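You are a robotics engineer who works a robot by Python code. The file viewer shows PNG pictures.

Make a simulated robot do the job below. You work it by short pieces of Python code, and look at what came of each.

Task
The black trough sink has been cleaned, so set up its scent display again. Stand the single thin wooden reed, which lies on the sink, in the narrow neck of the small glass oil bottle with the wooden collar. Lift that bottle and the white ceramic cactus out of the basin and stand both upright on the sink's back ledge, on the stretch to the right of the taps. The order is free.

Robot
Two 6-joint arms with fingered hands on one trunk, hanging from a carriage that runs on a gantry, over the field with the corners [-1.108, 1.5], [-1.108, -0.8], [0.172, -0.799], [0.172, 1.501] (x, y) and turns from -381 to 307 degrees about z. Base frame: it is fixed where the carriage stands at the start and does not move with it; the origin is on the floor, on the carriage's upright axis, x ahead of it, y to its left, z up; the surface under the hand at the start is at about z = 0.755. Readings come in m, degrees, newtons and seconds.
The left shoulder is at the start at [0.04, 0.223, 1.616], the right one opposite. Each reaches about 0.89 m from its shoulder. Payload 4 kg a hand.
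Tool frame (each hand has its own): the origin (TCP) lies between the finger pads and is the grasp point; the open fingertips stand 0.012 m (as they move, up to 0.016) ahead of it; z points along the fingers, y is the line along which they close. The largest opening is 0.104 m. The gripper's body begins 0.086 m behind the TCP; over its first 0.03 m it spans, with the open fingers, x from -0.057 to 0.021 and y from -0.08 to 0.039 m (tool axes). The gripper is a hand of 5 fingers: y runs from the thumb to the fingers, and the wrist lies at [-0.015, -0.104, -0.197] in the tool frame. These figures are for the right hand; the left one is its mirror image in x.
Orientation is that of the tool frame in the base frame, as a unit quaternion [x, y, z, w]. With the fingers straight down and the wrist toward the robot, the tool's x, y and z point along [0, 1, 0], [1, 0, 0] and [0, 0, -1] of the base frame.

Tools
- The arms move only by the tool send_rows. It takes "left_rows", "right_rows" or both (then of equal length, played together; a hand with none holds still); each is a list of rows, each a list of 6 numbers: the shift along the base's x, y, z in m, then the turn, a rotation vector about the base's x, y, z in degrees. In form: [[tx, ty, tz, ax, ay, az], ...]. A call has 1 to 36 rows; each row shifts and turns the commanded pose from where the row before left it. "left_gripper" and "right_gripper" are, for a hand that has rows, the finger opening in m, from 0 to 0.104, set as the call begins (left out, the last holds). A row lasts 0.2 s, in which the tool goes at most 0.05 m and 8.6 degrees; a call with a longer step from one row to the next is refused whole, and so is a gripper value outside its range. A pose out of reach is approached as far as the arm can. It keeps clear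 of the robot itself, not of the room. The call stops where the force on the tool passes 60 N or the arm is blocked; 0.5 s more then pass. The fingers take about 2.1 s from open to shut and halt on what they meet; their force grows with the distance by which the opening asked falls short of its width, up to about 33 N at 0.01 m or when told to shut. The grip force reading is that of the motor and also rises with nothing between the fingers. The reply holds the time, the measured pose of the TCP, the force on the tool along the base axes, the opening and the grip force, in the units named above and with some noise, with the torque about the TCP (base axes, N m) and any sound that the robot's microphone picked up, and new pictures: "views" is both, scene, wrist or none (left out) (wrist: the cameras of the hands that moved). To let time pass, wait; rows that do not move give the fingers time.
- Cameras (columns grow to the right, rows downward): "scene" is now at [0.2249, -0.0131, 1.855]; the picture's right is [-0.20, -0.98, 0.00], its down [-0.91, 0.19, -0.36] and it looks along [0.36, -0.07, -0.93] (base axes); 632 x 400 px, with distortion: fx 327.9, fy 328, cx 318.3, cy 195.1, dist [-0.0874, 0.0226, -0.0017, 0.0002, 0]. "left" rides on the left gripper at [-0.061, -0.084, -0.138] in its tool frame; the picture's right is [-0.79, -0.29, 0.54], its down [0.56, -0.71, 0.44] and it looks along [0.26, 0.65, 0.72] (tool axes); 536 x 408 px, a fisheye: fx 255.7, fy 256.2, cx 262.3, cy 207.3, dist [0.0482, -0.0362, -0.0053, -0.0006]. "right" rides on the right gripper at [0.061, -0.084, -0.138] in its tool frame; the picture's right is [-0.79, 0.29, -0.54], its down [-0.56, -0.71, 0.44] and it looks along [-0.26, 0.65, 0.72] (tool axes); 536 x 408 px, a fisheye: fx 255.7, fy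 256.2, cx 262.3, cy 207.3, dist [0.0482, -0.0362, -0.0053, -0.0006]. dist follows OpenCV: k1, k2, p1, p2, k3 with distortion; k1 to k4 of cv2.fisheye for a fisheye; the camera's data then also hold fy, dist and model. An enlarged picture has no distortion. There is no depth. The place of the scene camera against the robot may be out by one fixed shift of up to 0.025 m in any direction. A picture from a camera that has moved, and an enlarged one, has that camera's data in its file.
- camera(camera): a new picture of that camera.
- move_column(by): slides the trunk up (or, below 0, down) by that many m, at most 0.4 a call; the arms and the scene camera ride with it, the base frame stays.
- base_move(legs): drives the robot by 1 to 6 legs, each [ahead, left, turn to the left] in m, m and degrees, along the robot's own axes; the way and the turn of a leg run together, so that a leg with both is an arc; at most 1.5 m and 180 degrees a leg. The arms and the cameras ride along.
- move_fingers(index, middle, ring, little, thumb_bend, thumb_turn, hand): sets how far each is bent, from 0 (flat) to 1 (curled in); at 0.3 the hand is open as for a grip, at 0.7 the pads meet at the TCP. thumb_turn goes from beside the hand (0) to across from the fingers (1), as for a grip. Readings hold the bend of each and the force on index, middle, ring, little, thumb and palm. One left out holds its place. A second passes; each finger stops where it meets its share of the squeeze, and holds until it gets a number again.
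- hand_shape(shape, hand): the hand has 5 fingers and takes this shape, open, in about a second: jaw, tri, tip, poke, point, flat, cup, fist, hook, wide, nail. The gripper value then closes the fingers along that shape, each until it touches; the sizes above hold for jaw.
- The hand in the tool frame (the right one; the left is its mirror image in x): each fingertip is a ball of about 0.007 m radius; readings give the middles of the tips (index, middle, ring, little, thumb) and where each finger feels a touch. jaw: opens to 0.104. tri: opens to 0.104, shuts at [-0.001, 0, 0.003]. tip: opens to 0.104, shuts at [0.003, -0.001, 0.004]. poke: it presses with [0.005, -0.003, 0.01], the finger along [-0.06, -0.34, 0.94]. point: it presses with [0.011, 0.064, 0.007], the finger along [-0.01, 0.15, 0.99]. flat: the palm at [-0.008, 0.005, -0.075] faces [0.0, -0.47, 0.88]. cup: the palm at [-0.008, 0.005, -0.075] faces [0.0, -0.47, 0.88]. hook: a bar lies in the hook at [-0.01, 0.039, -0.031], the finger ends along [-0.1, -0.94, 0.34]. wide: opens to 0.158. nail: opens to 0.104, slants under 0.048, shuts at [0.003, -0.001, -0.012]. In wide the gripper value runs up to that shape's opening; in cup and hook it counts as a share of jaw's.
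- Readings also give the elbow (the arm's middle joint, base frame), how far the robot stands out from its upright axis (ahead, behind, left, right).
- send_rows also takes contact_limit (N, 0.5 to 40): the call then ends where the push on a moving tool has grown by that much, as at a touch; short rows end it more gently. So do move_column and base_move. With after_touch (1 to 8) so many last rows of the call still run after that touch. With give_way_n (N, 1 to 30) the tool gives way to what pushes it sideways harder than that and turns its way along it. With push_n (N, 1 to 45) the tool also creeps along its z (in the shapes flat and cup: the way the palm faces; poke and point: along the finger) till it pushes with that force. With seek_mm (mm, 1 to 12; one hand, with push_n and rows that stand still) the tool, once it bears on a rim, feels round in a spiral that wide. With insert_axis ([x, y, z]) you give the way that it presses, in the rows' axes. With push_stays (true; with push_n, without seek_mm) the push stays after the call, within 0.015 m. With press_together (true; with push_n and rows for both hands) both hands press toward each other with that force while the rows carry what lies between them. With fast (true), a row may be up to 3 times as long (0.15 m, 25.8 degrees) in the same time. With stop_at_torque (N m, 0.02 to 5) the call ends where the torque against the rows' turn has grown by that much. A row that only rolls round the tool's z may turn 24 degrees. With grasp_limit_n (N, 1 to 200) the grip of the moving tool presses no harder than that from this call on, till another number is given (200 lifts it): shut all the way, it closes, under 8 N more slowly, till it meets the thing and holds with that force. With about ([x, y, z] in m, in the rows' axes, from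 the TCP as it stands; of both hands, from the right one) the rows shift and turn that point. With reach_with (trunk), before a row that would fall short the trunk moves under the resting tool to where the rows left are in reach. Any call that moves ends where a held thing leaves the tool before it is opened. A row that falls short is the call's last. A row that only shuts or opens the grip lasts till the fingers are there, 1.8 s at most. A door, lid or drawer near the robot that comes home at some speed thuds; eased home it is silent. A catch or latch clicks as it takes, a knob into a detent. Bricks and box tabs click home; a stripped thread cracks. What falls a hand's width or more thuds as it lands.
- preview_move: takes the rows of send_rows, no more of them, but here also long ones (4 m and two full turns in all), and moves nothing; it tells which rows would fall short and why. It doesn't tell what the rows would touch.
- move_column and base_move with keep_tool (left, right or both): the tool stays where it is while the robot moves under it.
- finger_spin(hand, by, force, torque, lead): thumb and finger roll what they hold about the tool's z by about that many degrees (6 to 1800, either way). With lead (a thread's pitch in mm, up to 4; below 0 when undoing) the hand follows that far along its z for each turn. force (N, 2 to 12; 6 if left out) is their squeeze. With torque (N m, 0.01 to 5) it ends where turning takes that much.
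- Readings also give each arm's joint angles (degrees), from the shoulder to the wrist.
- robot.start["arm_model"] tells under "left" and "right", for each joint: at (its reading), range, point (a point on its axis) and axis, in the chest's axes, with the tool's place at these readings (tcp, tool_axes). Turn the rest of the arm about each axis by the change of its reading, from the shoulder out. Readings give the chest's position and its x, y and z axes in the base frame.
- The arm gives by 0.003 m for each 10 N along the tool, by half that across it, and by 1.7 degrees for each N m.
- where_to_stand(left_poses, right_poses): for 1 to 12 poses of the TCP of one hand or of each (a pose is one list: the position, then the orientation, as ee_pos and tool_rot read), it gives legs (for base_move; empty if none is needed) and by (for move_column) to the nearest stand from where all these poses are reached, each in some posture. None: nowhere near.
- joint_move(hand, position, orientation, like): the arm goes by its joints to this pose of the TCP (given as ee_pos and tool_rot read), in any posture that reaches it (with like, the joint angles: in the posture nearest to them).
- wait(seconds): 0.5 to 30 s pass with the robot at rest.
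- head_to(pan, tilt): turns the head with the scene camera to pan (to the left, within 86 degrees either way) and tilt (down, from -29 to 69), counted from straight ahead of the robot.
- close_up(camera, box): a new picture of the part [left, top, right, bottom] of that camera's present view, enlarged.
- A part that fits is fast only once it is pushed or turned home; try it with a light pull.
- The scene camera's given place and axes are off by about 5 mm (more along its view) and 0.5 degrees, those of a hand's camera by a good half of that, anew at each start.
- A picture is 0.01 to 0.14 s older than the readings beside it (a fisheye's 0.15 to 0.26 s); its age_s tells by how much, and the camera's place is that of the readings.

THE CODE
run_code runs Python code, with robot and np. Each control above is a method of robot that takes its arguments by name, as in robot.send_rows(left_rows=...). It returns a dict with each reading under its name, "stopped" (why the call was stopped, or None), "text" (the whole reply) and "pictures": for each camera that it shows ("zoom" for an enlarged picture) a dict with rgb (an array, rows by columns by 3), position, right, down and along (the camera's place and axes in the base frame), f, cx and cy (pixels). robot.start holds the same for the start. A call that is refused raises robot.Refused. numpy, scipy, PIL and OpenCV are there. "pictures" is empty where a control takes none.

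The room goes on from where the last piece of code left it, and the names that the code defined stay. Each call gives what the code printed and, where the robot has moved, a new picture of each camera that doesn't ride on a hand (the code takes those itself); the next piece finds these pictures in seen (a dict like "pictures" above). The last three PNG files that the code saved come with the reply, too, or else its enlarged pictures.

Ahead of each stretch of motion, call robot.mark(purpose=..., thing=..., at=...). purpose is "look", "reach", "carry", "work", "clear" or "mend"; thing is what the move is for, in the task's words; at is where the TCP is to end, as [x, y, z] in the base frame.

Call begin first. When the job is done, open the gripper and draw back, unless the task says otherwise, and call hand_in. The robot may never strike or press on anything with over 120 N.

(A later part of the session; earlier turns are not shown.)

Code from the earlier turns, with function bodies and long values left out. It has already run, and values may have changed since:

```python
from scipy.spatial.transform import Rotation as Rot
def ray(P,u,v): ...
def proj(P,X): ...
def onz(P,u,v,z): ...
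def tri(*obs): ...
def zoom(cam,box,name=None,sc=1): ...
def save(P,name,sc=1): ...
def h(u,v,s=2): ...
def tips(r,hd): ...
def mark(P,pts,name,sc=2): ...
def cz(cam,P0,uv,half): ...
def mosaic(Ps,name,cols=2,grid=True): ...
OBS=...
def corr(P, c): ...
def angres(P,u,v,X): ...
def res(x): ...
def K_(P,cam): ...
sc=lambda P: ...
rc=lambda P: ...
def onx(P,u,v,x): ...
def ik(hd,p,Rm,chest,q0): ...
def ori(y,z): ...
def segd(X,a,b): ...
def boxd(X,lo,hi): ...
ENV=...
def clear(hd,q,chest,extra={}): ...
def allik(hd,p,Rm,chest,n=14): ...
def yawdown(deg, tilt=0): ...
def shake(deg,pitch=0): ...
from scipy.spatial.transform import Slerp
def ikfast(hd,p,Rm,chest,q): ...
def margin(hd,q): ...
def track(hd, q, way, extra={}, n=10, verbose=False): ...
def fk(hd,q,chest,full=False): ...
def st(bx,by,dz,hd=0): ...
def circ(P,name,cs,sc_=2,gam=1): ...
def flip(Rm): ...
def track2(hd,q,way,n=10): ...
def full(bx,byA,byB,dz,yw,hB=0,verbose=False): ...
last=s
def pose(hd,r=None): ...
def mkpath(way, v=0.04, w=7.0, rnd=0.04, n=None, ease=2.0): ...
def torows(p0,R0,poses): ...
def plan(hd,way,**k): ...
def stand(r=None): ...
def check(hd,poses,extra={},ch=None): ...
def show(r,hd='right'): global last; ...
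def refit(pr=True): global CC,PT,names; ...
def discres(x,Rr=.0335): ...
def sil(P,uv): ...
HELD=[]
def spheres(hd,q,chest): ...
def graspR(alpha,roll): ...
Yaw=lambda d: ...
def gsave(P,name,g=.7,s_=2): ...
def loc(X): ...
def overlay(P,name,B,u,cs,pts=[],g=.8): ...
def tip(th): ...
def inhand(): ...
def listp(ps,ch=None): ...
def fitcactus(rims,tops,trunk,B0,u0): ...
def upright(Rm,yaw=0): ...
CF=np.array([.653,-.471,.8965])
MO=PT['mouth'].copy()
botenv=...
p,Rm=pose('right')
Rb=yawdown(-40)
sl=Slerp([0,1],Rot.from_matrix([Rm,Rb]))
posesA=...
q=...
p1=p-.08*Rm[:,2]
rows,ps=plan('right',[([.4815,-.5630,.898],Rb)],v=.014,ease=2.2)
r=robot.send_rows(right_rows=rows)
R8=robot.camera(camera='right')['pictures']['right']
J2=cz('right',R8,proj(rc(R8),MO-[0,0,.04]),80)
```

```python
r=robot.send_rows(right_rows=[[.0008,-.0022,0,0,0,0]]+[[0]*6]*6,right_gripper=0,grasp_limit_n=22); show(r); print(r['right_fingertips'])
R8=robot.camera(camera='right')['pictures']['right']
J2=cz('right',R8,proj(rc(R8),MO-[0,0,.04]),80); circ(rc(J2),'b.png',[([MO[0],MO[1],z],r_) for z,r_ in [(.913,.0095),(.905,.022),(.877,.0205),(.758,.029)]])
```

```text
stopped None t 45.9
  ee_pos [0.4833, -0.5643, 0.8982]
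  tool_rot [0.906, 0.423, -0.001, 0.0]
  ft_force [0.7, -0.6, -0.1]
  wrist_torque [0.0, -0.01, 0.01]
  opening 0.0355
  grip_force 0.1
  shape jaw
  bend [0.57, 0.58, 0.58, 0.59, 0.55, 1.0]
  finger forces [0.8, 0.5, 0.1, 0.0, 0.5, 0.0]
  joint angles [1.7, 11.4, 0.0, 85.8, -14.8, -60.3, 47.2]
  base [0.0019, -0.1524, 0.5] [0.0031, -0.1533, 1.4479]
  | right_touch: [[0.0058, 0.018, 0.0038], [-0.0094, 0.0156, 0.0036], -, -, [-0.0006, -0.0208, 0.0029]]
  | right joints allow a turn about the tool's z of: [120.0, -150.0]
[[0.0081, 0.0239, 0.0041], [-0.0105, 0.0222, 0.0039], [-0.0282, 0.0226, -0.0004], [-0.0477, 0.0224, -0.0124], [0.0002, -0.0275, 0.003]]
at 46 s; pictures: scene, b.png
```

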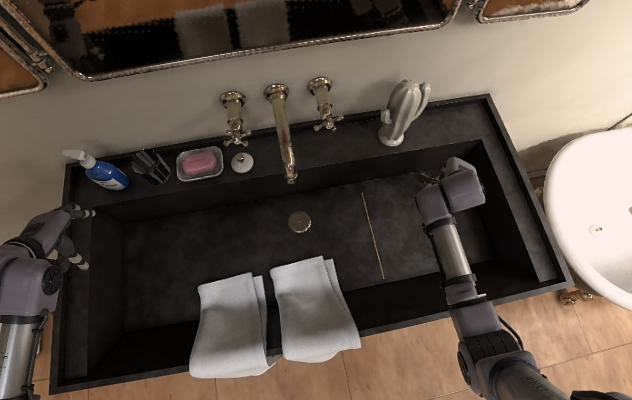

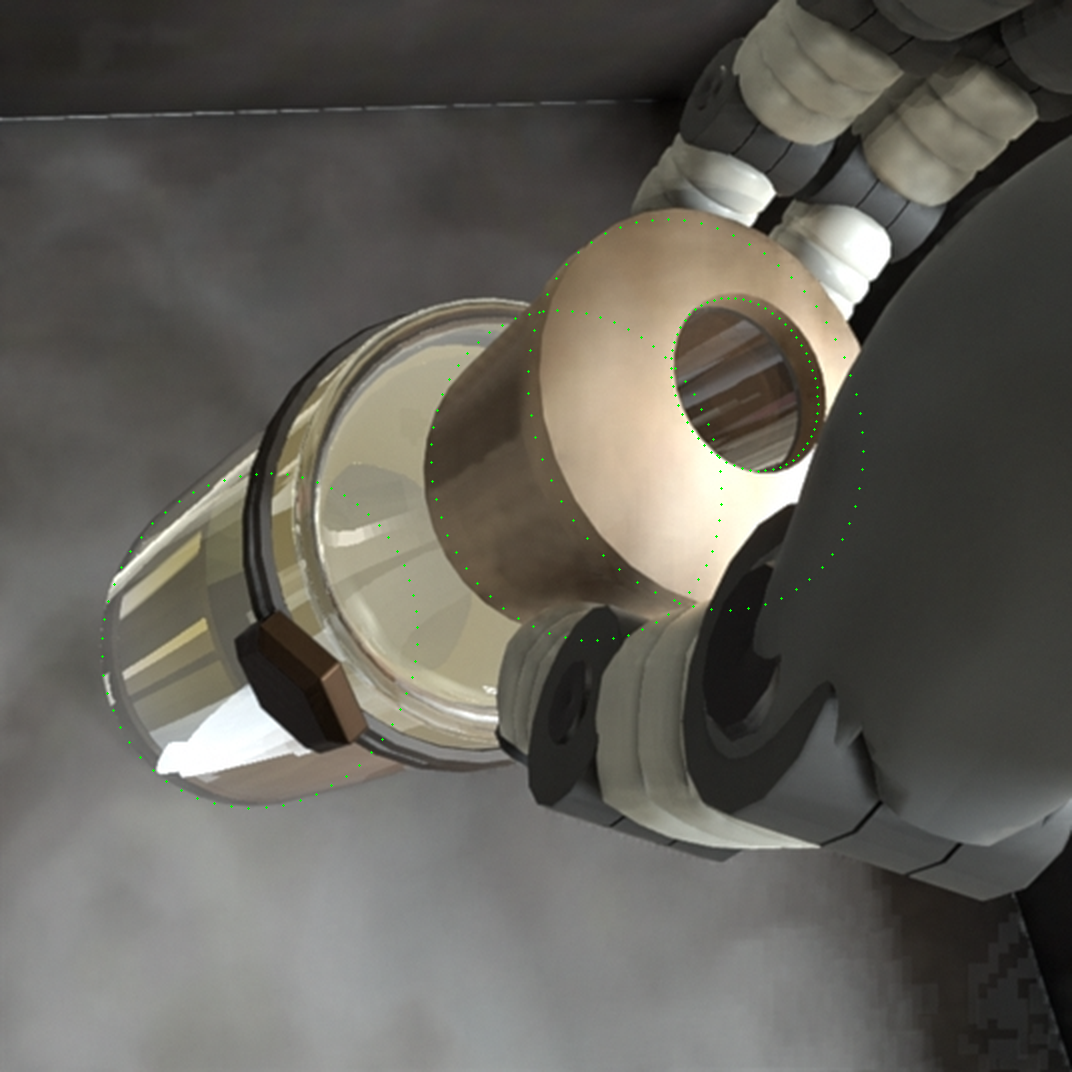

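```python
r=robot.wait(seconds=.6); show(r); print(r['right_fingertips'])
p,Rm=pose('right')
BT=np.array([.651,-.630,.8965]); dzb=p[2]-.758
way=[([p[0]+.005,p[1]-.003,1.0],Rb),([.53,-.59,1.068],Rb),([.62,-.622,1.068],Rb),([BT[0],BT[1],BT[2]+dzb+.012],Rb)]
HELD[:]=[([0,0,z],.029) for z in (.06,.085,.111)]
rows,ps=plan('right',way,v=.024,rnd=.03,ease=3); check('right',ps)
q=np.array(last['right_joint angles'])
for p_,R_ in ps:
    q,_=ikfast('right',p_,R_,stand(),q); print(p_,'foot',round(p_[2]-dzb,3),q.round(0),clear('right',q,stand()))
print(robot.preview_move(right_rows=rows)['text'])
```

```text
stopped None t 46.5
  ee_pos [0.4832, -0.5642, 0.8979]
  tool_rot [0.906, 0.423, -0.001, 0.0]
  ft_force [0.6, -0.1, 0.7]
  wrist_torque [-0.02, -0.01, -0.05]
  opening 0.0318
  grip_force 16.7
  shape jaw
  bend [0.58, 0.58, 0.63, 0.63, 0.57, 1.0]
  finger forces [7.5, 5.5, 0.0, 0.1, 13.0, 0.0]
  joint angles [1.6, 11.4, 0.0, 85.7, -14.9, -60.2, 47.2]
  base [0.0019, -0.1524, 0.5] [0.003, -0.1532, 1.4479]
  | right_touch: [[0.0055, 0.019, 0.0041], [-0.009, 0.017, 0.0045], -, -, [-0.0014, -0.0202, 0.0025]]
[[0.0081, 0.0231, 0.0042], [-0.0105, 0.0222, 0.0039], [-0.0269, 0.017, 0.0], [-0.0475, 0.0182, -0.0126], [-0.0006, -0.0253, 0.0025]]
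right 17 rows; margin 30 max step 7 err 0.0 (0.012, 'held', 'ledge') end q [ 36.  16.   0.  62.  -7. -69.  35.]
[ 0.483 -0.564  0.903] foot 0.763 [  2.  12.   0.  86. -14. -61.  47.] [(0.046, 'fing', 'ledge'), (0.055, 'fing', 'ledge')]
[ 0.484 -0.565  0.916] foot 0.776 [  2.  12.   0.  89. -14. -63.  46.] [(0.048, 'fing', 'ledge'), (0.061, 'fing', 'ledge')]
[ 0.485 -0.565  0.935] foot 0.796 [  2.  13.   0.  92. -13. -67.  45.] [(0.056, 'fing', 'ledge'), (0.068, 'fing', 'ledge')]
[ 0.486 -0.566  0.957] foot 0.818 [  2.  14.   0.  96. -11. -71.  45.] [(0.07, 'fing', 'ledge'), (0.075, 'held', 'ledge')]
[ 0.488 -0.567  0.979] foot 0.839 [  3.  15.   0.  99. -10. -74.  44.] [(0.073, 'held', 'ledge'), (0.073, 'held', 'ledge')]
[ 0.492 -0.57   1.   ] foot 0.86 [  4.  16.   0. 101.  -9. -78.  43.] [(0.069, 'held', 'ledge'), (0.07, 'held', 'ledge')]
[ 0.5   -0.574  1.019] foot 0.879 [  6.  17.   0. 102.  -8. -80.  42.] [(0.061, 'held', 'ledge'), (0.068, 'held', 'ledge')]
[ 0.511 -0.58   1.038] foot 0.898 [  9.  18.   0. 102.  -6. -83.  41.] [(0.055, 'held', 'ledge'), (0.068, 'held', 'ledge')]
[ 0.524 -0.586  1.054] foot 0.914 [ 12.  19.   0. 101.  -5. -85.  40.] [(0.052, 'held', 'ledge'), (0.069, 'held', 'ledge')]
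[ 0.539 -0.593  1.064] foot 0.924 [ 15.  19.   0.  98.  -5. -85.  39.] [(0.047, 'held', 'ledge'), (0.068, 'held', 'ledge')]
[ 0.558 -0.6    1.068] foot 0.928 [ 19.  19.   0.  94.  -4. -84.  38.] [(0.04, 'held', 'ledge'), (0.064, 'held', 'ledge')]
[ 0.578 -0.607  1.068] foot 0.928 [ 23.  19.   0.  88.  -5. -82.  37.] [(0.033, 'held', 'ledge'), (0.059, 'held', 'ledge')]
[ 0.599 -0.614  1.068] foot 0.928 [ 26.  18.   0.  82.  -5. -79.  36.] [(0.032, 'held', 'ledge'), (0.058, 'held', 'ledge')]
[ 0.619 -0.621  1.064] foot 0.924 [ 30.  18.   0.  76.  -6. -76.  36.] [(0.028, 'held', 'ledge'), (0.048, 'fing', 'wall')]
[ 0.636 -0.626  1.058] foot 0.918 [ 34.  17.   0.  69.  -6. -73.  35.] [(0.022, 'held', 'ledge'), (0.03, 'fing', 'wall')]
[ 0.647 -0.629  1.051] foot 0.911 [ 36.  17.   0.  64.  -7. -70.  35.] [(0.015, 'held', 'ledge'), (0.02, 'fing', 'wall')]
[ 0.651 -0.63   1.048] foot 0.908 [ 36.  16.   0.  62.  -7. -69.  35.] [(0.012, 'held', 'ledge'), (0.015, 'fing', 'wall')]
every row is in reach
right fingertips at the last pose, as now bent (base frame): [[0.673, -0.64, 1.045], [0.661, -0.653, 1.045], [0.646, -0.663, 1.049], [0.634, -0.679, 1.061], [0.631, -0.615, 1.046]]
at 46 s; pictures: scene
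```

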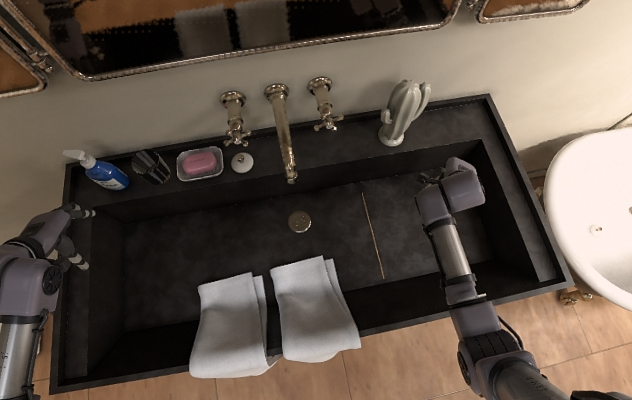

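```python
sv=list(HELD);HELD[:]=[]
cB=stand();Rr=yawdown(90)
for yb_ in (-.615,-.63):
  for yw in (48,56,64):
    print(yb_,yw)
    track('right',q,[([.651,yb_,1.048],Rb,cB),([.60,yb_,1.11],Rb,cB),([.35,-.39,.9],Rr,cB),([.35,-.378,.765],Rr,cB),([.36,-.40,.95],Rr,cB),([.63,yb_,1.27],shake(yw),cB),([.651,yb_,1.125],shake(yw),cB)],verbose=True)
HELD[:]=sv
```

```text
-0.615 48
   [ 0.6   -0.615  1.11 ] [ 29.  19.   0.  86.  -4. -86.  35.] 29 0.0 (0.021, 'fing', 'wall') 72 24
   [ 0.35 -0.39  0.9 ] [ -5.  14.   0. 105.  51. -95. -81.] 20 0.0 (0.045, 'fing', 'cactus') 71 117
   [ 0.35  -0.378  0.765] [   2.    7.    0.   73.   46.  -79. -100.] 21 0.0 (0.041, 'fing', 'towel2') 79 32
   [ 0.36 -0.4   0.95] [ -4.  19.   0. 112.  57. -99. -74.] 16 0.0 (0.043, 'fing', 'towel2') 82 39
   [ 0.63  -0.615  1.27 ] [  7.  51.   0.  97.  76. -12.  67.] 19 0.0 (-0.001, 'fing', 'mirror') 12 185
   [ 0.651 -0.615  1.125] [ 16.  41.   0.  66. 133. -26.  -4.] 31 0.0 (-0.009, 'fing', 'mirror') 12 71
-0.615 56
   [ 0.6   -0.615  1.11 ] [ 29.  19.   0.  86.  -4. -86.  35.] 29 0.0 (0.021, 'fing', 'wall') 72 24
   [ 0.35 -0.39  0.9 ] [ -5.  14.   0. 105.  51. -95. -81.] 20 0.0 (0.045, 'fing', 'cactus') 71 117
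   [ 0.35  -0.378  0.765] [   2.    7.    0.   73.   46.  -79. -100.] 21 0.0 (0.041, 'fing', 'towel2') 79 32
   [ 0.36 -0.4   0.95] [ -4.  19.   0. 112.  57. -99. -74.] 16 0.0 (0.043, 'fing', 'towel2') 82 39
   [ 0.63  -0.615  1.27 ] [ 12.  56.   0.  88. 118. -23.  30.] 24 0.0 (-0.006, 'fing', 'mirror') 23 137
   [ 0.651 -0.615  1.125] [ 23.  41.   0.  55. 132. -41.  -7.] 32 0.0 (-0.012, 'fing', 'mirror') 24 39
-0.615 64
   [ 0.6   -0.615  1.11 ] [ 29.  19.   0.  86.  -4. -86.  35.] 29 0.0 (0.021, 'fing', 'wall') 72 24
   [ 0.35 -0.39  0.9 ] [ -5.  14.   0. 105.  51. -95. -81.] 20 0.0 (0.045, 'fing', 'cactus') 71 117
   [ 0.35  -0.378  0.765] [   2.    7.    0.   73.   46.  -79. -100.] 21 0.0 (0.041, 'fing', 'towel2') 79 32
   [ 0.36 -0.4   0.95] [ -4.  19.   0. 112.  57. -99. -74.] 16 0.0 (0.043, 'fing', 'towel2') 82 39
   [ 0.63  -0.615  1.27 ] [ 19.  54.   0.  78. 126. -38.  20.] 23 0.0 (-0.009, 'fing', 'mirror') 38 121
   [ 0.651 -0.615  1.125] [ 35.  39.   0.  37. 128. -58. -11.] 35 0.0 (-0.016, 'fing', 'mirror') 39 41
-0.63 48
   [ 0.6  -0.63  1.11] [ 29.  21.   0.  85.  -2. -85.  35.] 30 0.0 (0.021, 'fing', 'wall') 70 23
   [ 0.35 -0.39  0.9 ] [ -5.  14.   0. 105.  51. -95. -81.] 20 0.0 (0.048, 'fing', 'cactus') 70 117
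   [ 0.35  -0.378  0.765] [   2.    7.    0.   73.   46.  -79. -100.] 21 0.0 (0.041, 'fing', 'towel2') 79 32
   [ 0.36 -0.4   0.95] [ -4.  19.   0. 112.  57. -99. -74.] 16 0.0 (0.043, 'fing', 'towel2') 82 39
   [ 0.63 -0.63  1.27] [  7.  54.   0.  95.  88. -12.  58.] 19 0.0 (-0.001, 'fing', 'mirror') 12 176
   [ 0.651 -0.63   1.125] [ 18.  42.   0.  62. 135. -29.  -7.] 29 0.0 (-0.009, 'fing', 'mirror') 12 64
-0.63 56
   [ 0.6  -0.63  1.11] [ 29.  21.   0.  85.  -2. -85.  35.] 30 0.0 (0.021, 'fing', 'wall') 70 23
   [ 0.35 -0.39  0.9 ] [ -5.  14.   0. 105.  51. -95. -81.] 20 0.0 (0.048, 'fing', 'cactus') 70 117
   [ 0.35  -0.378  0.765] [   2.    7.    0.   73.   46.  -79. -100.] 21 0.0 (0.041, 'fing', 'towel2') 79 32
   [ 0.36 -0.4   0.95] [ -4.  19.   0. 112.  57. -99. -74.] 16 0.0 (0.043, 'fing', 'towel2') 82 39
   [ 0.63 -0.63  1.27] [ 13.  57.   0.  85. 123. -25.  25.] 24 0.0 (-0.006, 'fing', 'mirror') 25 133
   [ 0.651 -0.63   1.125] [ 26.  41.   0.  50. 133. -44.  -8.] 31 0.0 (-0.012, 'fing', 'mirror') 26 38
-0.63 64
   [ 0.6  -0.63  1.11] [ 29.  21.   0.  85.  -2. -85.  35.] 30 0.0 (0.021, 'fing', 'wall') 70 23
   [ 0.35 -0.39  0.9 ] [ -5.  14.   0. 105.  51. -95. -81.] 20 0.0 (0.048, 'fing', 'cactus') 70 117
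   [ 0.35  -0.378  0.765] [   2.    7.    0.   73.   46.  -79. -100.] 21 0.0 (0.041, 'fing', 'towel2') 79 32
   [ 0.36 -0.4   0.95] [ -4.  19.   0. 112.  57. -99. -74.] 16 0.0 (0.043, 'fing', 'towel2') 82 39
   [ 0.63 -0.63  1.27] [ 21.  55.   0.  74. 127. -41.  18.] 23 0.0 (-0.009, 'fing', 'mirror') 41 120
   [ 0.651 -0.63   1.125] [ 44.  39.   0.  22. 125. -65. -16.] 20 0.002 (-0.016, 'fing', 'mirror') 42 52
at 46 s; pictures: none, as the robot has not moved
```

```python
p,Rm=pose('right'); BT=np.array([.649,-.621,.8965]); off=np.array([p[0]-.4820,p[1]+.5630])
way=[([p[0]+.004,p[1]-.002,1.0],Rb),([.53,-.587,1.068],Rb),([.618,-.614,1.068],Rb),([BT[0]+off[0],BT[1]+off[1],BT[2]+dzb+.011],Rb)]
rows,ps=plan('right',way,v=.024,rnd=.03,ease=3); check('right',ps)
robot.mark(purpose='carry',thing='small glass oil bottle',at=[.650,-.622,round(float(BT[2]+dzb),3)])
r=robot.send_rows(right_rows=rows); show(r); print(r['right_fingertips'])
p2,_=pose('right'); M2=np.array([p2[0]-off[0],p2[1]-off[1],0]); dz2=p2[2]-p[2]
PROF=[(.913,.0095),(.905,.022),(.877,.0205),(.758,.029)]
R9=robot.camera(camera='right')['pictures']['right']; gsave(R9,'a.png')
J3=cz('right',R9,proj(rc(R9),M2+[0,0,.87+dz2]),80); circ(rc(J3),'b.png',[(M2+[0,0,z+dz2],r_) for z,r_ in PROF])
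S_=robot.camera(camera='scene')['pictures']['scene']; J4=cz('scene',S_,proj(sc(S_),M2+[0,0,.85+dz2]),36); circ(sc(J4),'c.png',[(M2+[0,0,z+dz2],r_) for z,r_ in PROF])
```

```text
right 17 rows; margin 30 max step 7 err 0.0 (0.011, 'held', 'ledge') end q [ 36.  16.   0.  63.  -8. -69.  35.]
stopped None t 50.4
  ee_pos [0.6494, -0.622, 1.0487]
  tool_rot [0.906, 0.422, 0.001, -0.001]
  ft_force [-0.1, 1.3, -4.0]
  wrist_torque [0.0, 0.0, 0.0]
  opening 0.0278
  grip_force 22.5
  shape jaw
  bend [0.58, 0.58, 0.64, 0.64, 0.57, 1.0]
  finger forces [11.1, 8.9, 0.0, 0.0, 19.7, 0.0]
  joint angles [35.7, 15.6, 0.0, 64.0, -7.9, -69.6, 35.4]
  base [0.0019, -0.1524, 0.5] [0.0029, -0.1532, 1.4479]
  | right_touch: [[0.0057, 0.0189, 0.0036], [-0.008, 0.0177, 0.0046], -, -, [0.0005, -0.0198, 0.002]]
  | right joints allow a turn about the tool's z of: [60.0, -80.0]
[[0.0081, 0.0231, 0.0042], [-0.0105, 0.0222, 0.0039], [-0.0275, 0.0154, 0.0001], [-0.0457, 0.0162, -0.0112], [0.0006, -0.0235, 0.002]]
at 50 s; pictures: scene, a.png, b.png, c.png
```

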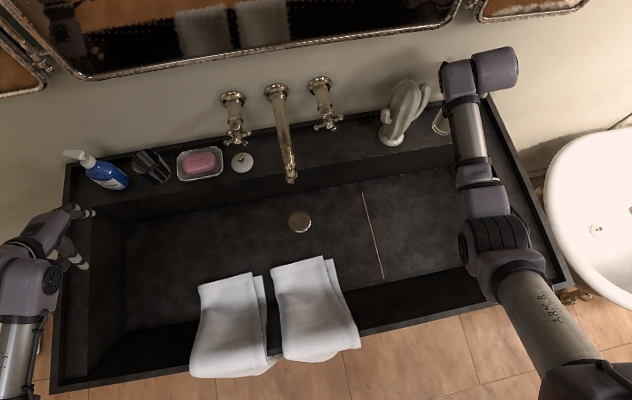

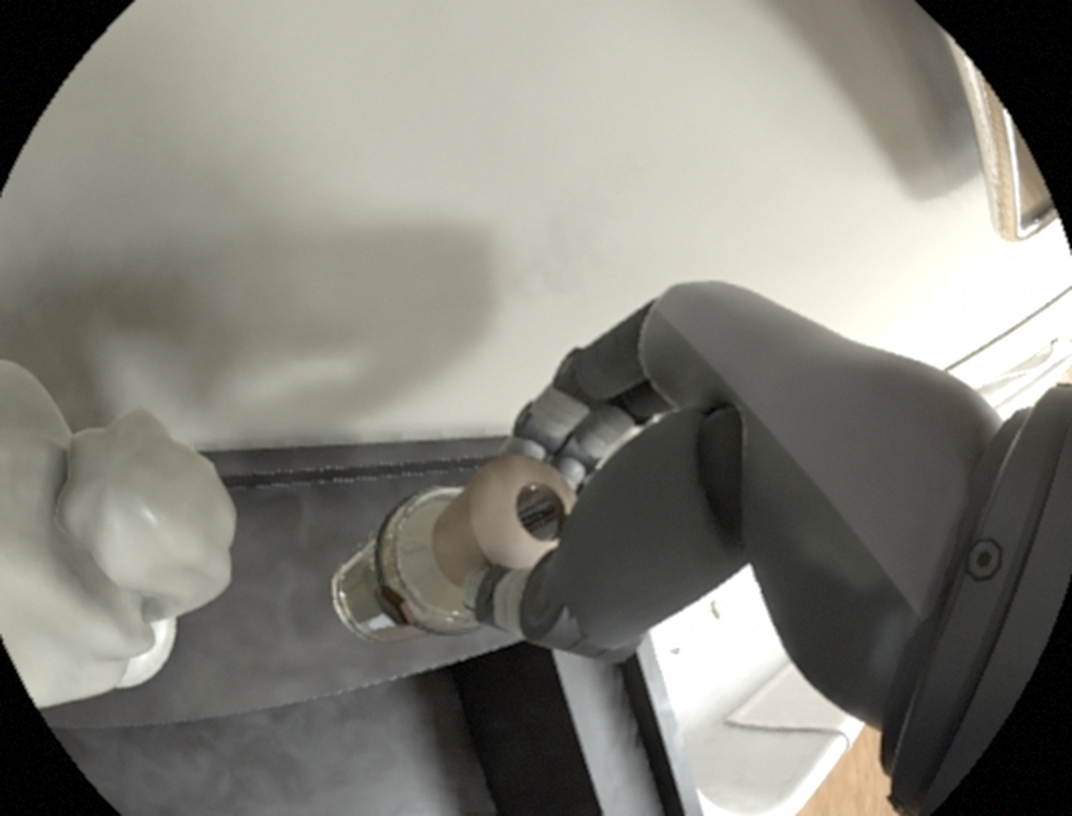

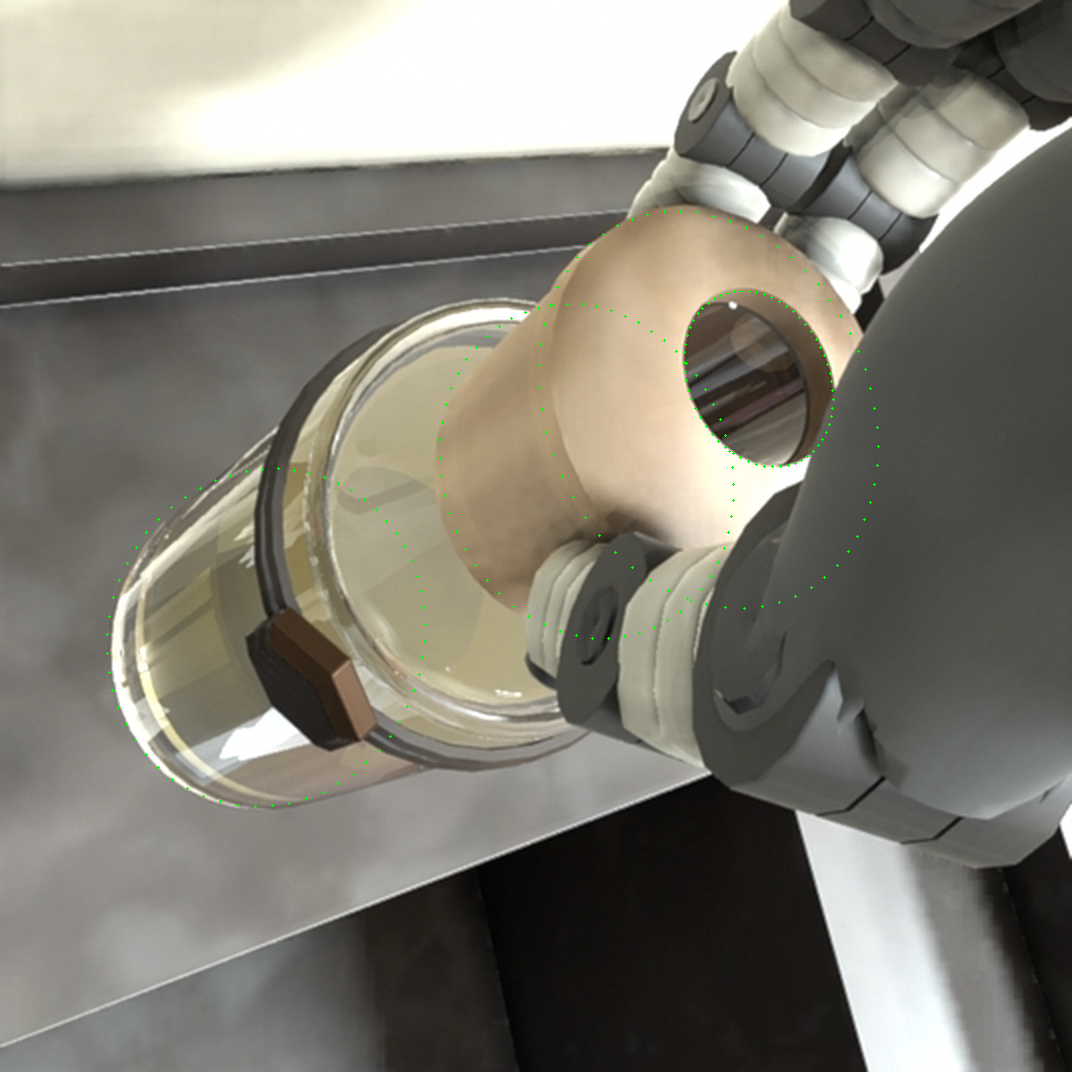

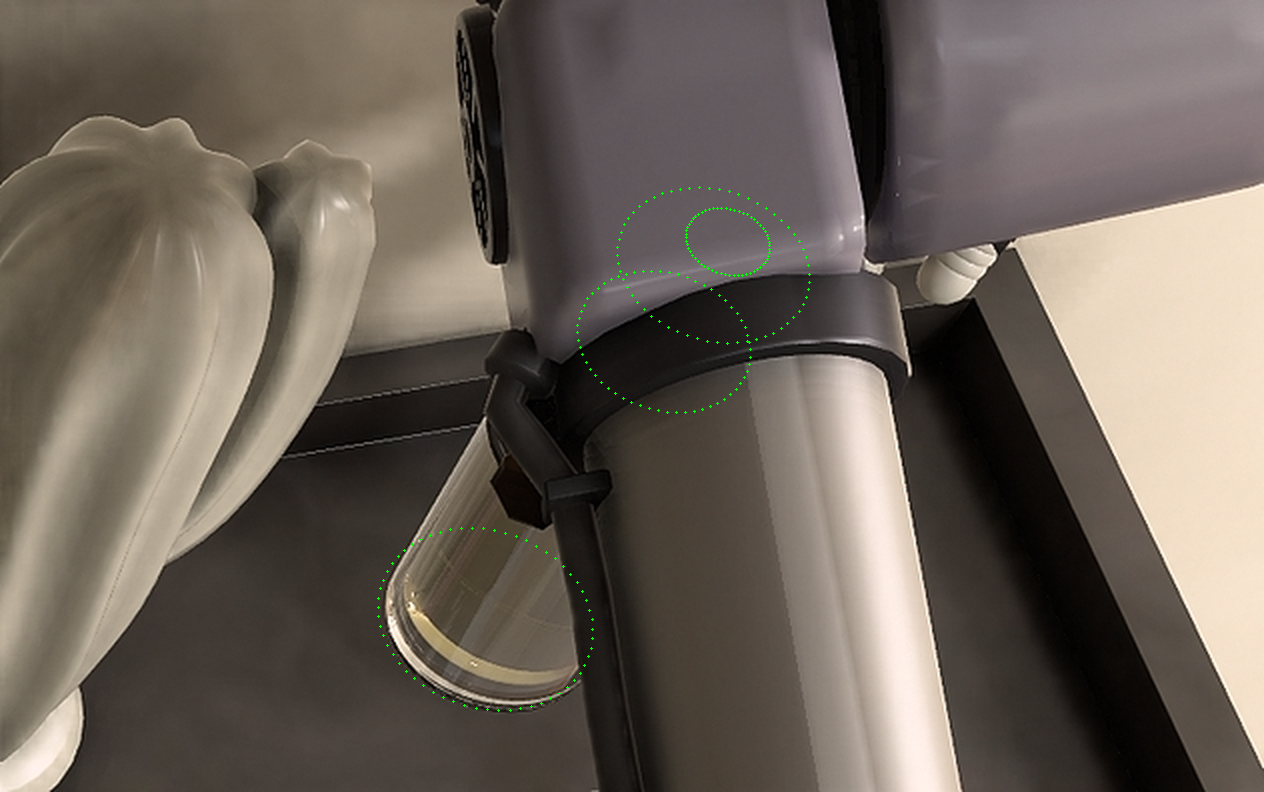

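```python
rows=[[0,0,-.003,0,0,0]]*2+[[0,0,-.0015,0,0,0]]*9
r=robot.send_rows(right_rows=rows,contact_limit=3.5); show(r)
p3,_=pose('right'); print('foot z',p3[2]-dzb)
if r['stopped'] and abs(p3[2]-dzb-.8965)<.004:
    robot.mark(purpose='clear',thing='small glass oil bottle',at=[.635,-.62,1.095])
    r=robot.send_rows(right_rows=[[0]*6],right_gripper=.07); show(r); print(r['right_fingertips'])
M2=np.array([p3[0]-off[0],p3[1]-off[1],0]); dz2=.8965-.758; print(M2)
R9=robot.camera(camera='right')['pictures']['right']
J3=cz('right',R9,proj(rc(R9),M2+[0,0,.87+dz2]),80); circ(rc(J3),'b.png',[(M2+[0,0,z+dz2],r_) for z,r_ in PROF])
```

```text
stopped stopped in row 6 (right hand): the force on the tool changed by as much as was asked; the commanded pose now lies on the row's line, as far along as the tool got t 52.0
  ee_pos [0.6491, -0.622, 1.0397]
  tool_rot [0.906, 0.422, 0.001, -0.001]
  ft_force [0.0, 0.3, -2.1]
  wrist_torque [0.02, 0.0, 0.0]
  opening 0.0278
  grip_force 22.0
  shape jaw
  bend [0.58, 0.58, 0.64, 0.64, 0.57, 1.0]
  finger forces [11.1, 9.0, 0.1, 0.1, 20.0, 0.1]
  joint angles [35.4, 15.5, 0.0, 63.2, -8.0, -68.4, 35.7]
  base [0.0019, -0.1524, 0.5] [0.0029, -0.1532, 1.4478]
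  | right_touch: [[0.0049, 0.0191, 0.0044], [-0.0092, 0.0182, 0.0042], -, -, [0.0003, -0.0195, 0.0019]]
  | right joints allow a turn about the tool's z of: [60.0, -80.0]
  | stopped in row 6 (right hand): the force on the tool changed by as much as was asked; the commanded pose now lies on the row's line, as far along as the tool got
foot z 0.8998
stopped None t 53.6
  ee_pos [0.6491, -0.622, 1.0397]
  tool_rot [0.906, 0.422, 0.001, 0.0]
  ft_force [-0.5, 0.5, 0.6]
  wrist_torque [0.01, -0.02, 0.01]
  opening 0.07
  grip_force 0.1
  shape jaw
  bend [0.43, 0.43, 0.43, 0.46, 0.44, 0.99]
  finger forces [0.1, 0.0, 0.0, 0.0, 0.0, 0.1]
  joint angles [35.3, 15.5, 0.0, 63.3, -8.1, -68.4, 35.8]
  base [0.0019, -0.1524, 0.5] [0.003, -0.1533, 1.4479]
  | right joints allow a turn about the tool's z of: [60.0, -80.0]
[[0.009, 0.0416, 0.0042], [-0.0094, 0.0416, 0.0043], [-0.0302, 0.0428, 0.0002], [-0.0508, 0.0385, -0.0113], [0.0, -0.0433, 0.0028]]
[ 0.648 -0.621  0.   ]
at 54 s; pictures: scene, b.png
```

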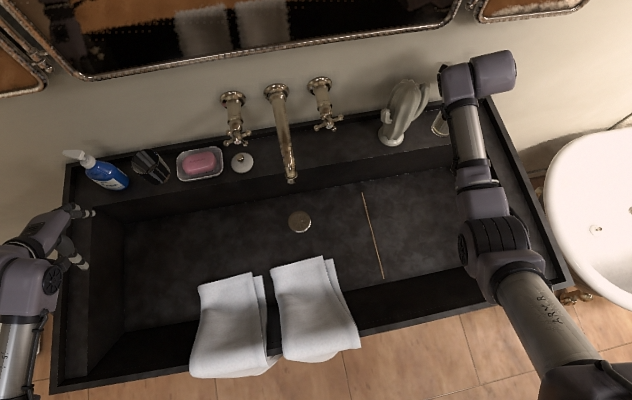

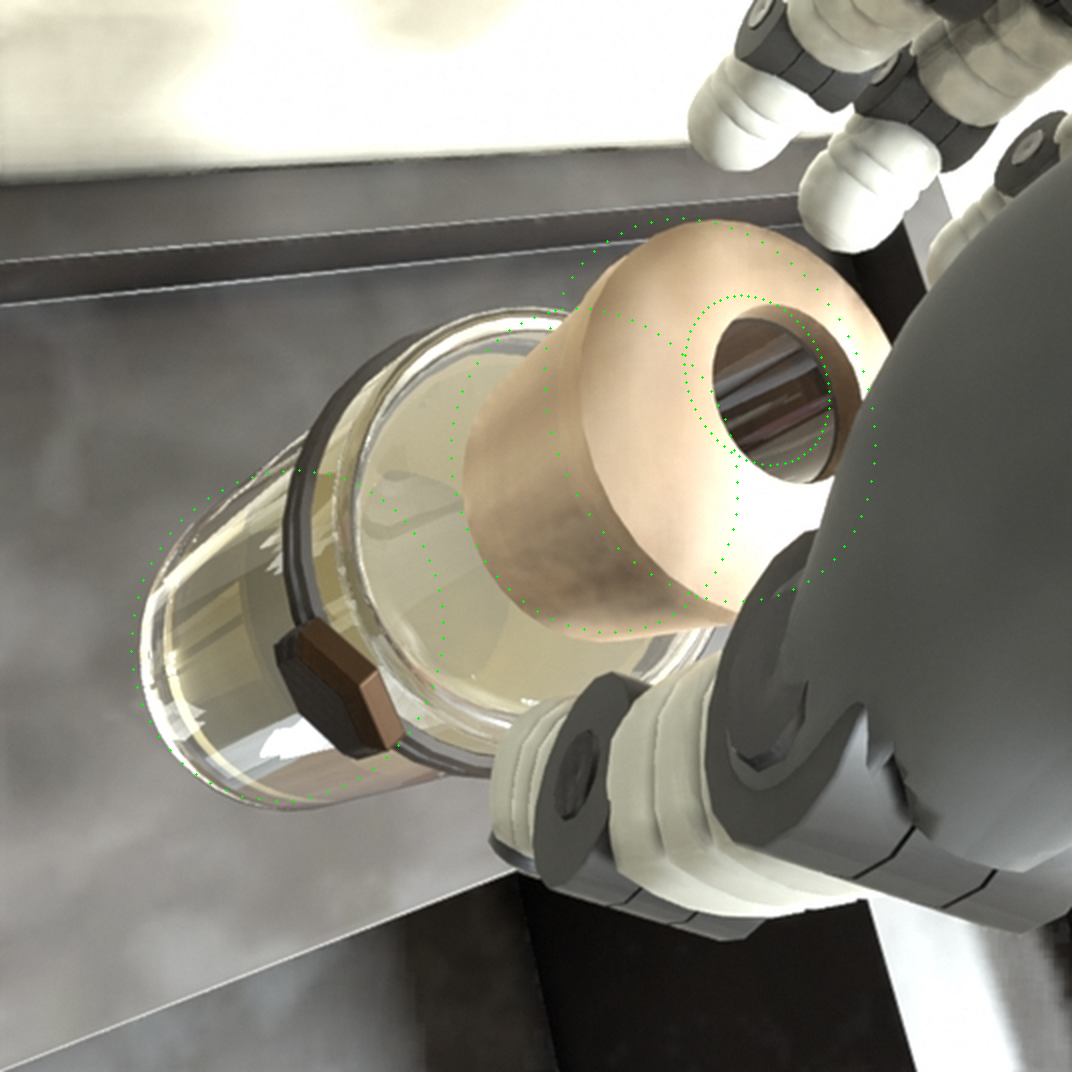

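```python
HELD[:]=[]
OBS['mouth2']=[('right',J3,*h(787,399))]
MO2=np.array([.648,-.623,1.054])
ENV['bottle']=lambda X:min(segd(X,[MO2[0],MO2[1],.92],[MO2[0],MO2[1],.985])-.03,segd(X,[MO2[0],MO2[1],.985],[MO2[0],MO2[1],1.034])-.023)
p,Rm=pose('right')
rows,ps=plan('right',[([p[0]-.001,p[1],1.088],Rb),([.565,-.605,1.10],yawdown(-25))],v=.022,w=6,rnd=.012,ease=2); check('right',ps)
print([tuple(a[0].round(3)) for a in ps][:6])
robot.mark(purpose='clear',thing='small glass oil bottle',at=[.565,-.605,1.10])
r=robot.send_rows(right_rows=rows); show(r)
if not r['stopped']:
    robot.mark(purpose='reach',thing='thin wooden reed',at=[.34,-.378,.757])
    r=robot.hand_shape(shape='nail',hand='right'); show(r); print(r['right_fingertips'])
    R10=robot.camera(camera='right')['pictures']['right']; gsave(R10,'a.png')
    J5=cz('right',R10,proj(rc(R10),MO2-[0,0,.04]),60); circ(rc(J5),'b.png',[(np.r_[MO2[:2],z+.141],r_) for z,r_ in PROF])
```

```text
right 9 rows; margin 31 max step 7 err 0.0001 (0.018, 'fing', 'wall') end q [ 20.  25.   0.  98.  10. -84.  26.]
[(np.float64(0.649), np.float64(-0.622), np.float64(1.046)), (np.float64(0.649), np.float64(-0.622), np.float64(1.061)), (np.float64(0.648), np.float64(-0.622), np.float64(1.079)), (np.float64(0.639), np.float64(-0.62), np.float64(1.089)), (np.float64(0.621), np.float64(-0.616), np.float64(1.092)), (np.float64(0.604), np.float64(-0.613), np.float64(1.094))]
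stopped None t 55.8
  ee_pos [0.5657, -0.6073, 1.1017]
  tool_rot [0.844, 0.536, -0.002, 0.003]
  ft_force [-0.1, 0.6, 0.8]
  wrist_torque [0.01, 0.01, -0.02]
  opening 0.0704
  grip_force 0.1
  shape jaw
  bend [0.43, 0.43, 0.43, 0.46, 0.44, 0.99]
  finger forces [0.0, 0.1, 0.0, 0.0, 0.1, 0.0]
  joint angles [20.0, 25.2, 0.0, 97.9, 9.1, -83.9, 25.8]
  base [0.0019, -0.1524, 0.5] [0.003, -0.1533, 1.4479]
  | right joints allow a turn about the tool's z of: [100.0, -120.0]
stopped None t 56.7
  ee_pos [0.5657, -0.6074, 1.1016]
  tool_rot [0.844, 0.536, -0.002, 0.003]
  ft_force [0.0, -0.3, -0.4]
  wrist_torque [0.03, -0.03, 0.01]
  opening 0.0993
  grip_force 0.1
  shape nail
  bend [0.31, 0.92, 0.92, 0.93, 0.04, 0.98]
  finger forces [0.0, 0.0, 0.0, 0.1, 0.0, 0.1]
  joint angles [20.1, 25.2, 0.0, 97.8, 9.1, -84.0, 25.8]
  base [0.0019, -0.1524, 0.5] [0.003, -0.1533, 1.4479]
[[0.0107, 0.0569, 0.0034], [-0.0093, -0.0036, -0.0471], [-0.0265, -0.0073, -0.051], [-0.0418, -0.0113, -0.0573], [-0.0005, -0.0606, 0.0008]]
at 57 s; pictures: scene, a.png, b.png
```

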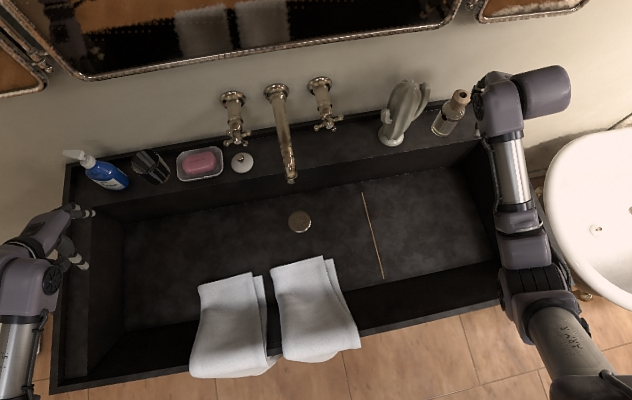

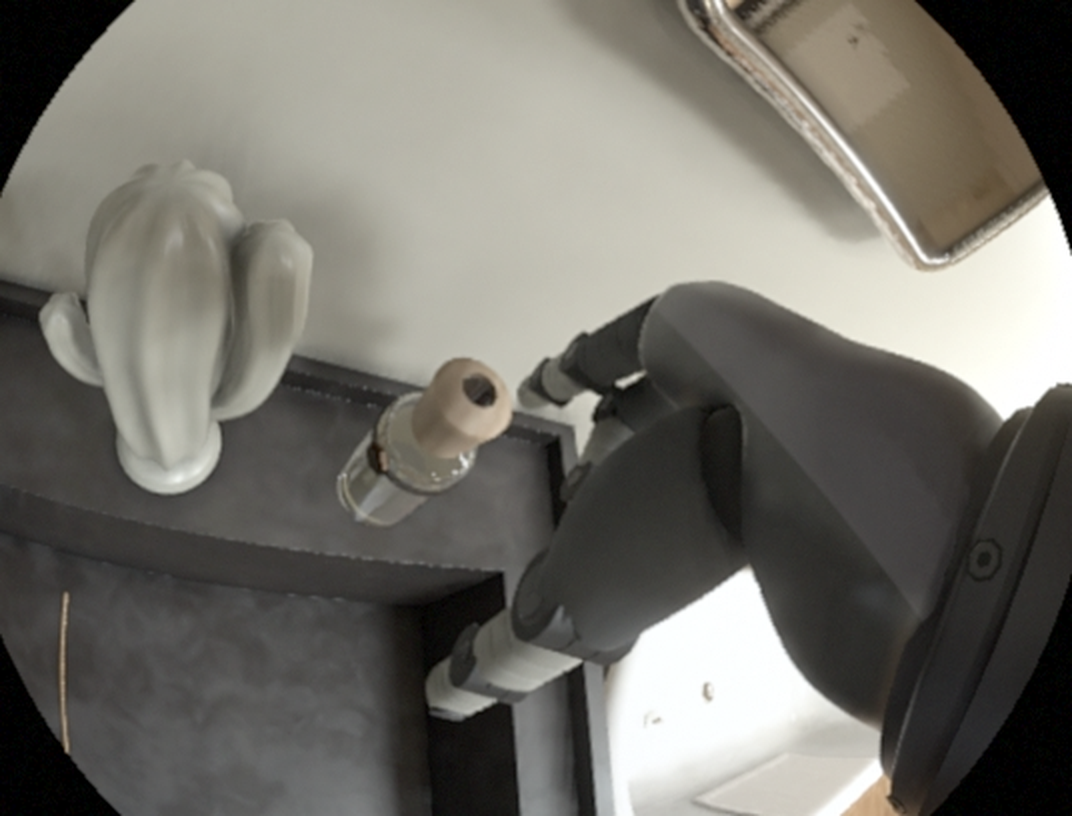

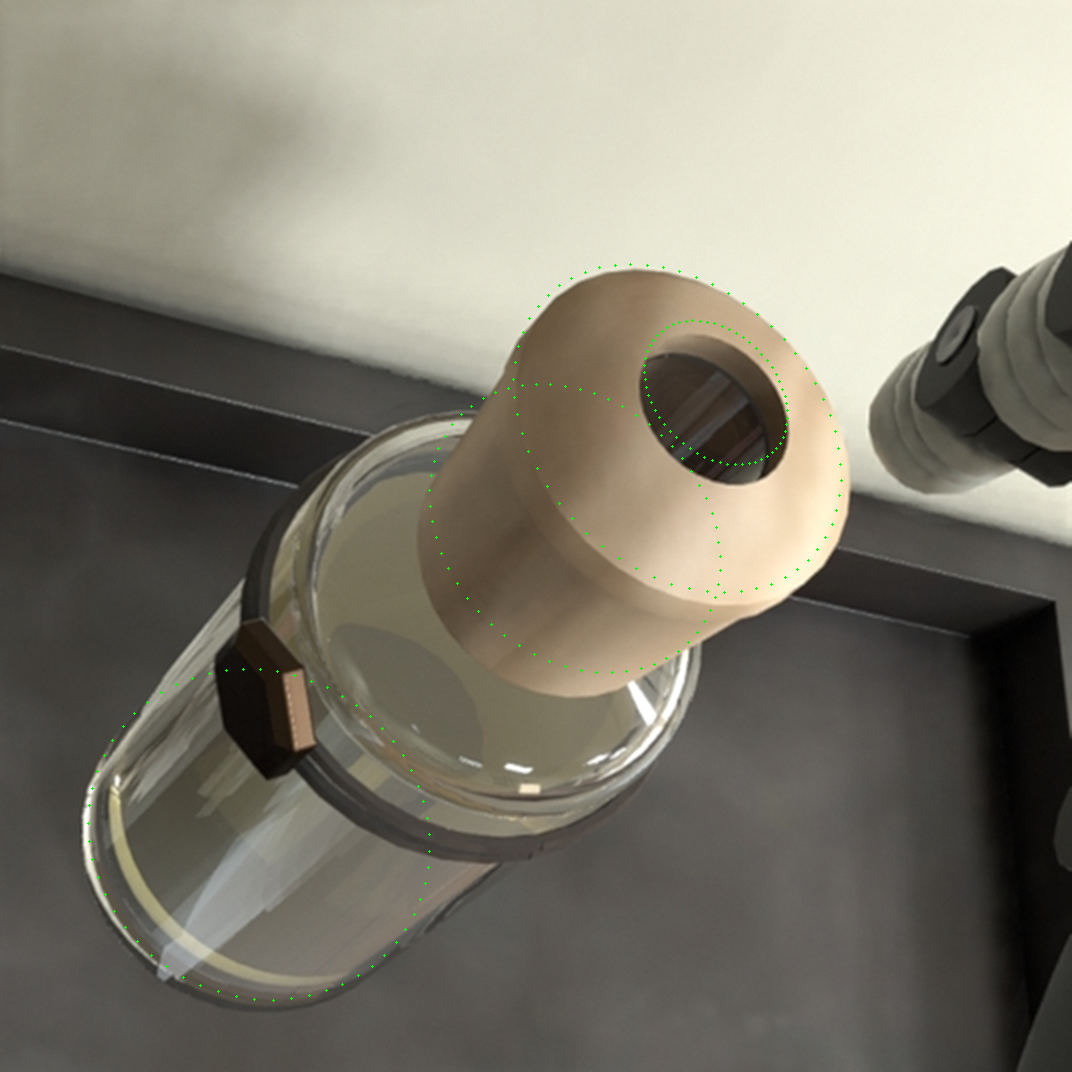

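```python
OBS['mouth2'].append(('right',J5,*h(715,409)))
rN,rF=PT['reedN'],PT['reedF']; rd=(rF-rN)/np.linalg.norm(rF-rN); print(np.linalg.norm(rF-rN),rd)
gp=rF-.212*rd
Rr=ori(np.cross([0,0,1],rd),[0,0,-1]); ph=gp-Rr@np.array([.003,-.001,0]); ph[2]=.785
rows,ps=plan('right',[([.45,-.52,1.03],yawdown(15)),([ph[0]+.01,ph[1]-.015,.88],yawdown(72)),(ph,Rr)],v=.04,w=7.8,rnd=.05,ease=2.5); check('right',ps); print(np.abs(rows).max(0),max(np.linalg.norm(x[3:]) for x in rows),max(np.linalg.norm(x[:3]) for x in rows))
pv=robot.preview_move(right_rows=rows)['text']; print(pv)
if 'every row is in reach' in pv:
    robot.mark(purpose='reach',thing='thin wooden reed',at=[round(float(ph[0]),3),round(float(ph[1]),3),.757])
    r=robot.send_rows(right_rows=rows,right_gripper=.015); show(r); print(r['right_fingertips'])
    R11=robot.camera(camera='right')['pictures']['right']; gsave(R11,'a.png')
    K1=cz('right',R11,proj(rc(R11),gp+[-.01,0,.015]),55); mark(rc(K1),[rN+rd*t for t in np.arange(0,.1,.01)]+list(tips(r,'right')[[0,4]]),'b.png')
    S_=robot.camera(camera='scene')['pictures']['scene']; K2=cz('scene',S_,proj(sc(S_),gp+[0.03,0,.015]),35); mark(sc(K2),[rN+rd*t for t in np.arange(0,.27,.02)]+list(tips(r,'right')[[0,4]]),'c.png')
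```

```text
0.2676854050186352 [ 1.    -0.004  0.001]
right 18 rows; margin 26 max step 11 err 0.0001 (0.037, 'fing', 'bottle') end q [ -2.   8.   0.  81.  46. -82. -97.]
[0.021 0.016 0.035 0.072 0.025 7.288] 7.287734975792518 0.03559211686499214
every row is in reach
right fingertips at the last pose, as now bent (base frame): [[0.33, -0.319, 0.781], [0.352, -0.38, 0.83], [0.368, -0.384, 0.835], [0.384, -0.387, 0.841], [0.341, -0.436, 0.783]]
stopped None t 60.8
  ee_pos [0.341, -0.3765, 0.7844]
  tool_rot [0.001, 1.0, 0.0, -0.002]
  ft_force [-0.6, 0.2, 1.0]
  wrist_torque [0.0, 0.01, -0.02]
  opening 0.0139
  grip_force 0.0
  shape nail
  bend [0.73, 0.93, 0.95, 0.96, 0.5, 1.0]
  finger forces [0.0, 0.0, 0.0, 0.0, 0.0, 0.0]
  joint angles [-1.5, 7.7, 0.0, 80.9, 45.2, -82.3, -96.8]
  base [0.0019, -0.1524, 0.5] [0.003, -0.1532, 1.4479]
  | right joints allow a turn about the tool's z of: [110.0, -80.0]
[[0.0072, 0.0144, -0.0117], [-0.0092, -0.0037, -0.0472], [-0.0263, -0.008, -0.0553], [-0.0416, -0.0094, -0.0618], [-0.0004, -0.0149, -0.0129]]
at 61 s; pictures: scene, a.png, b.png, c.png
```

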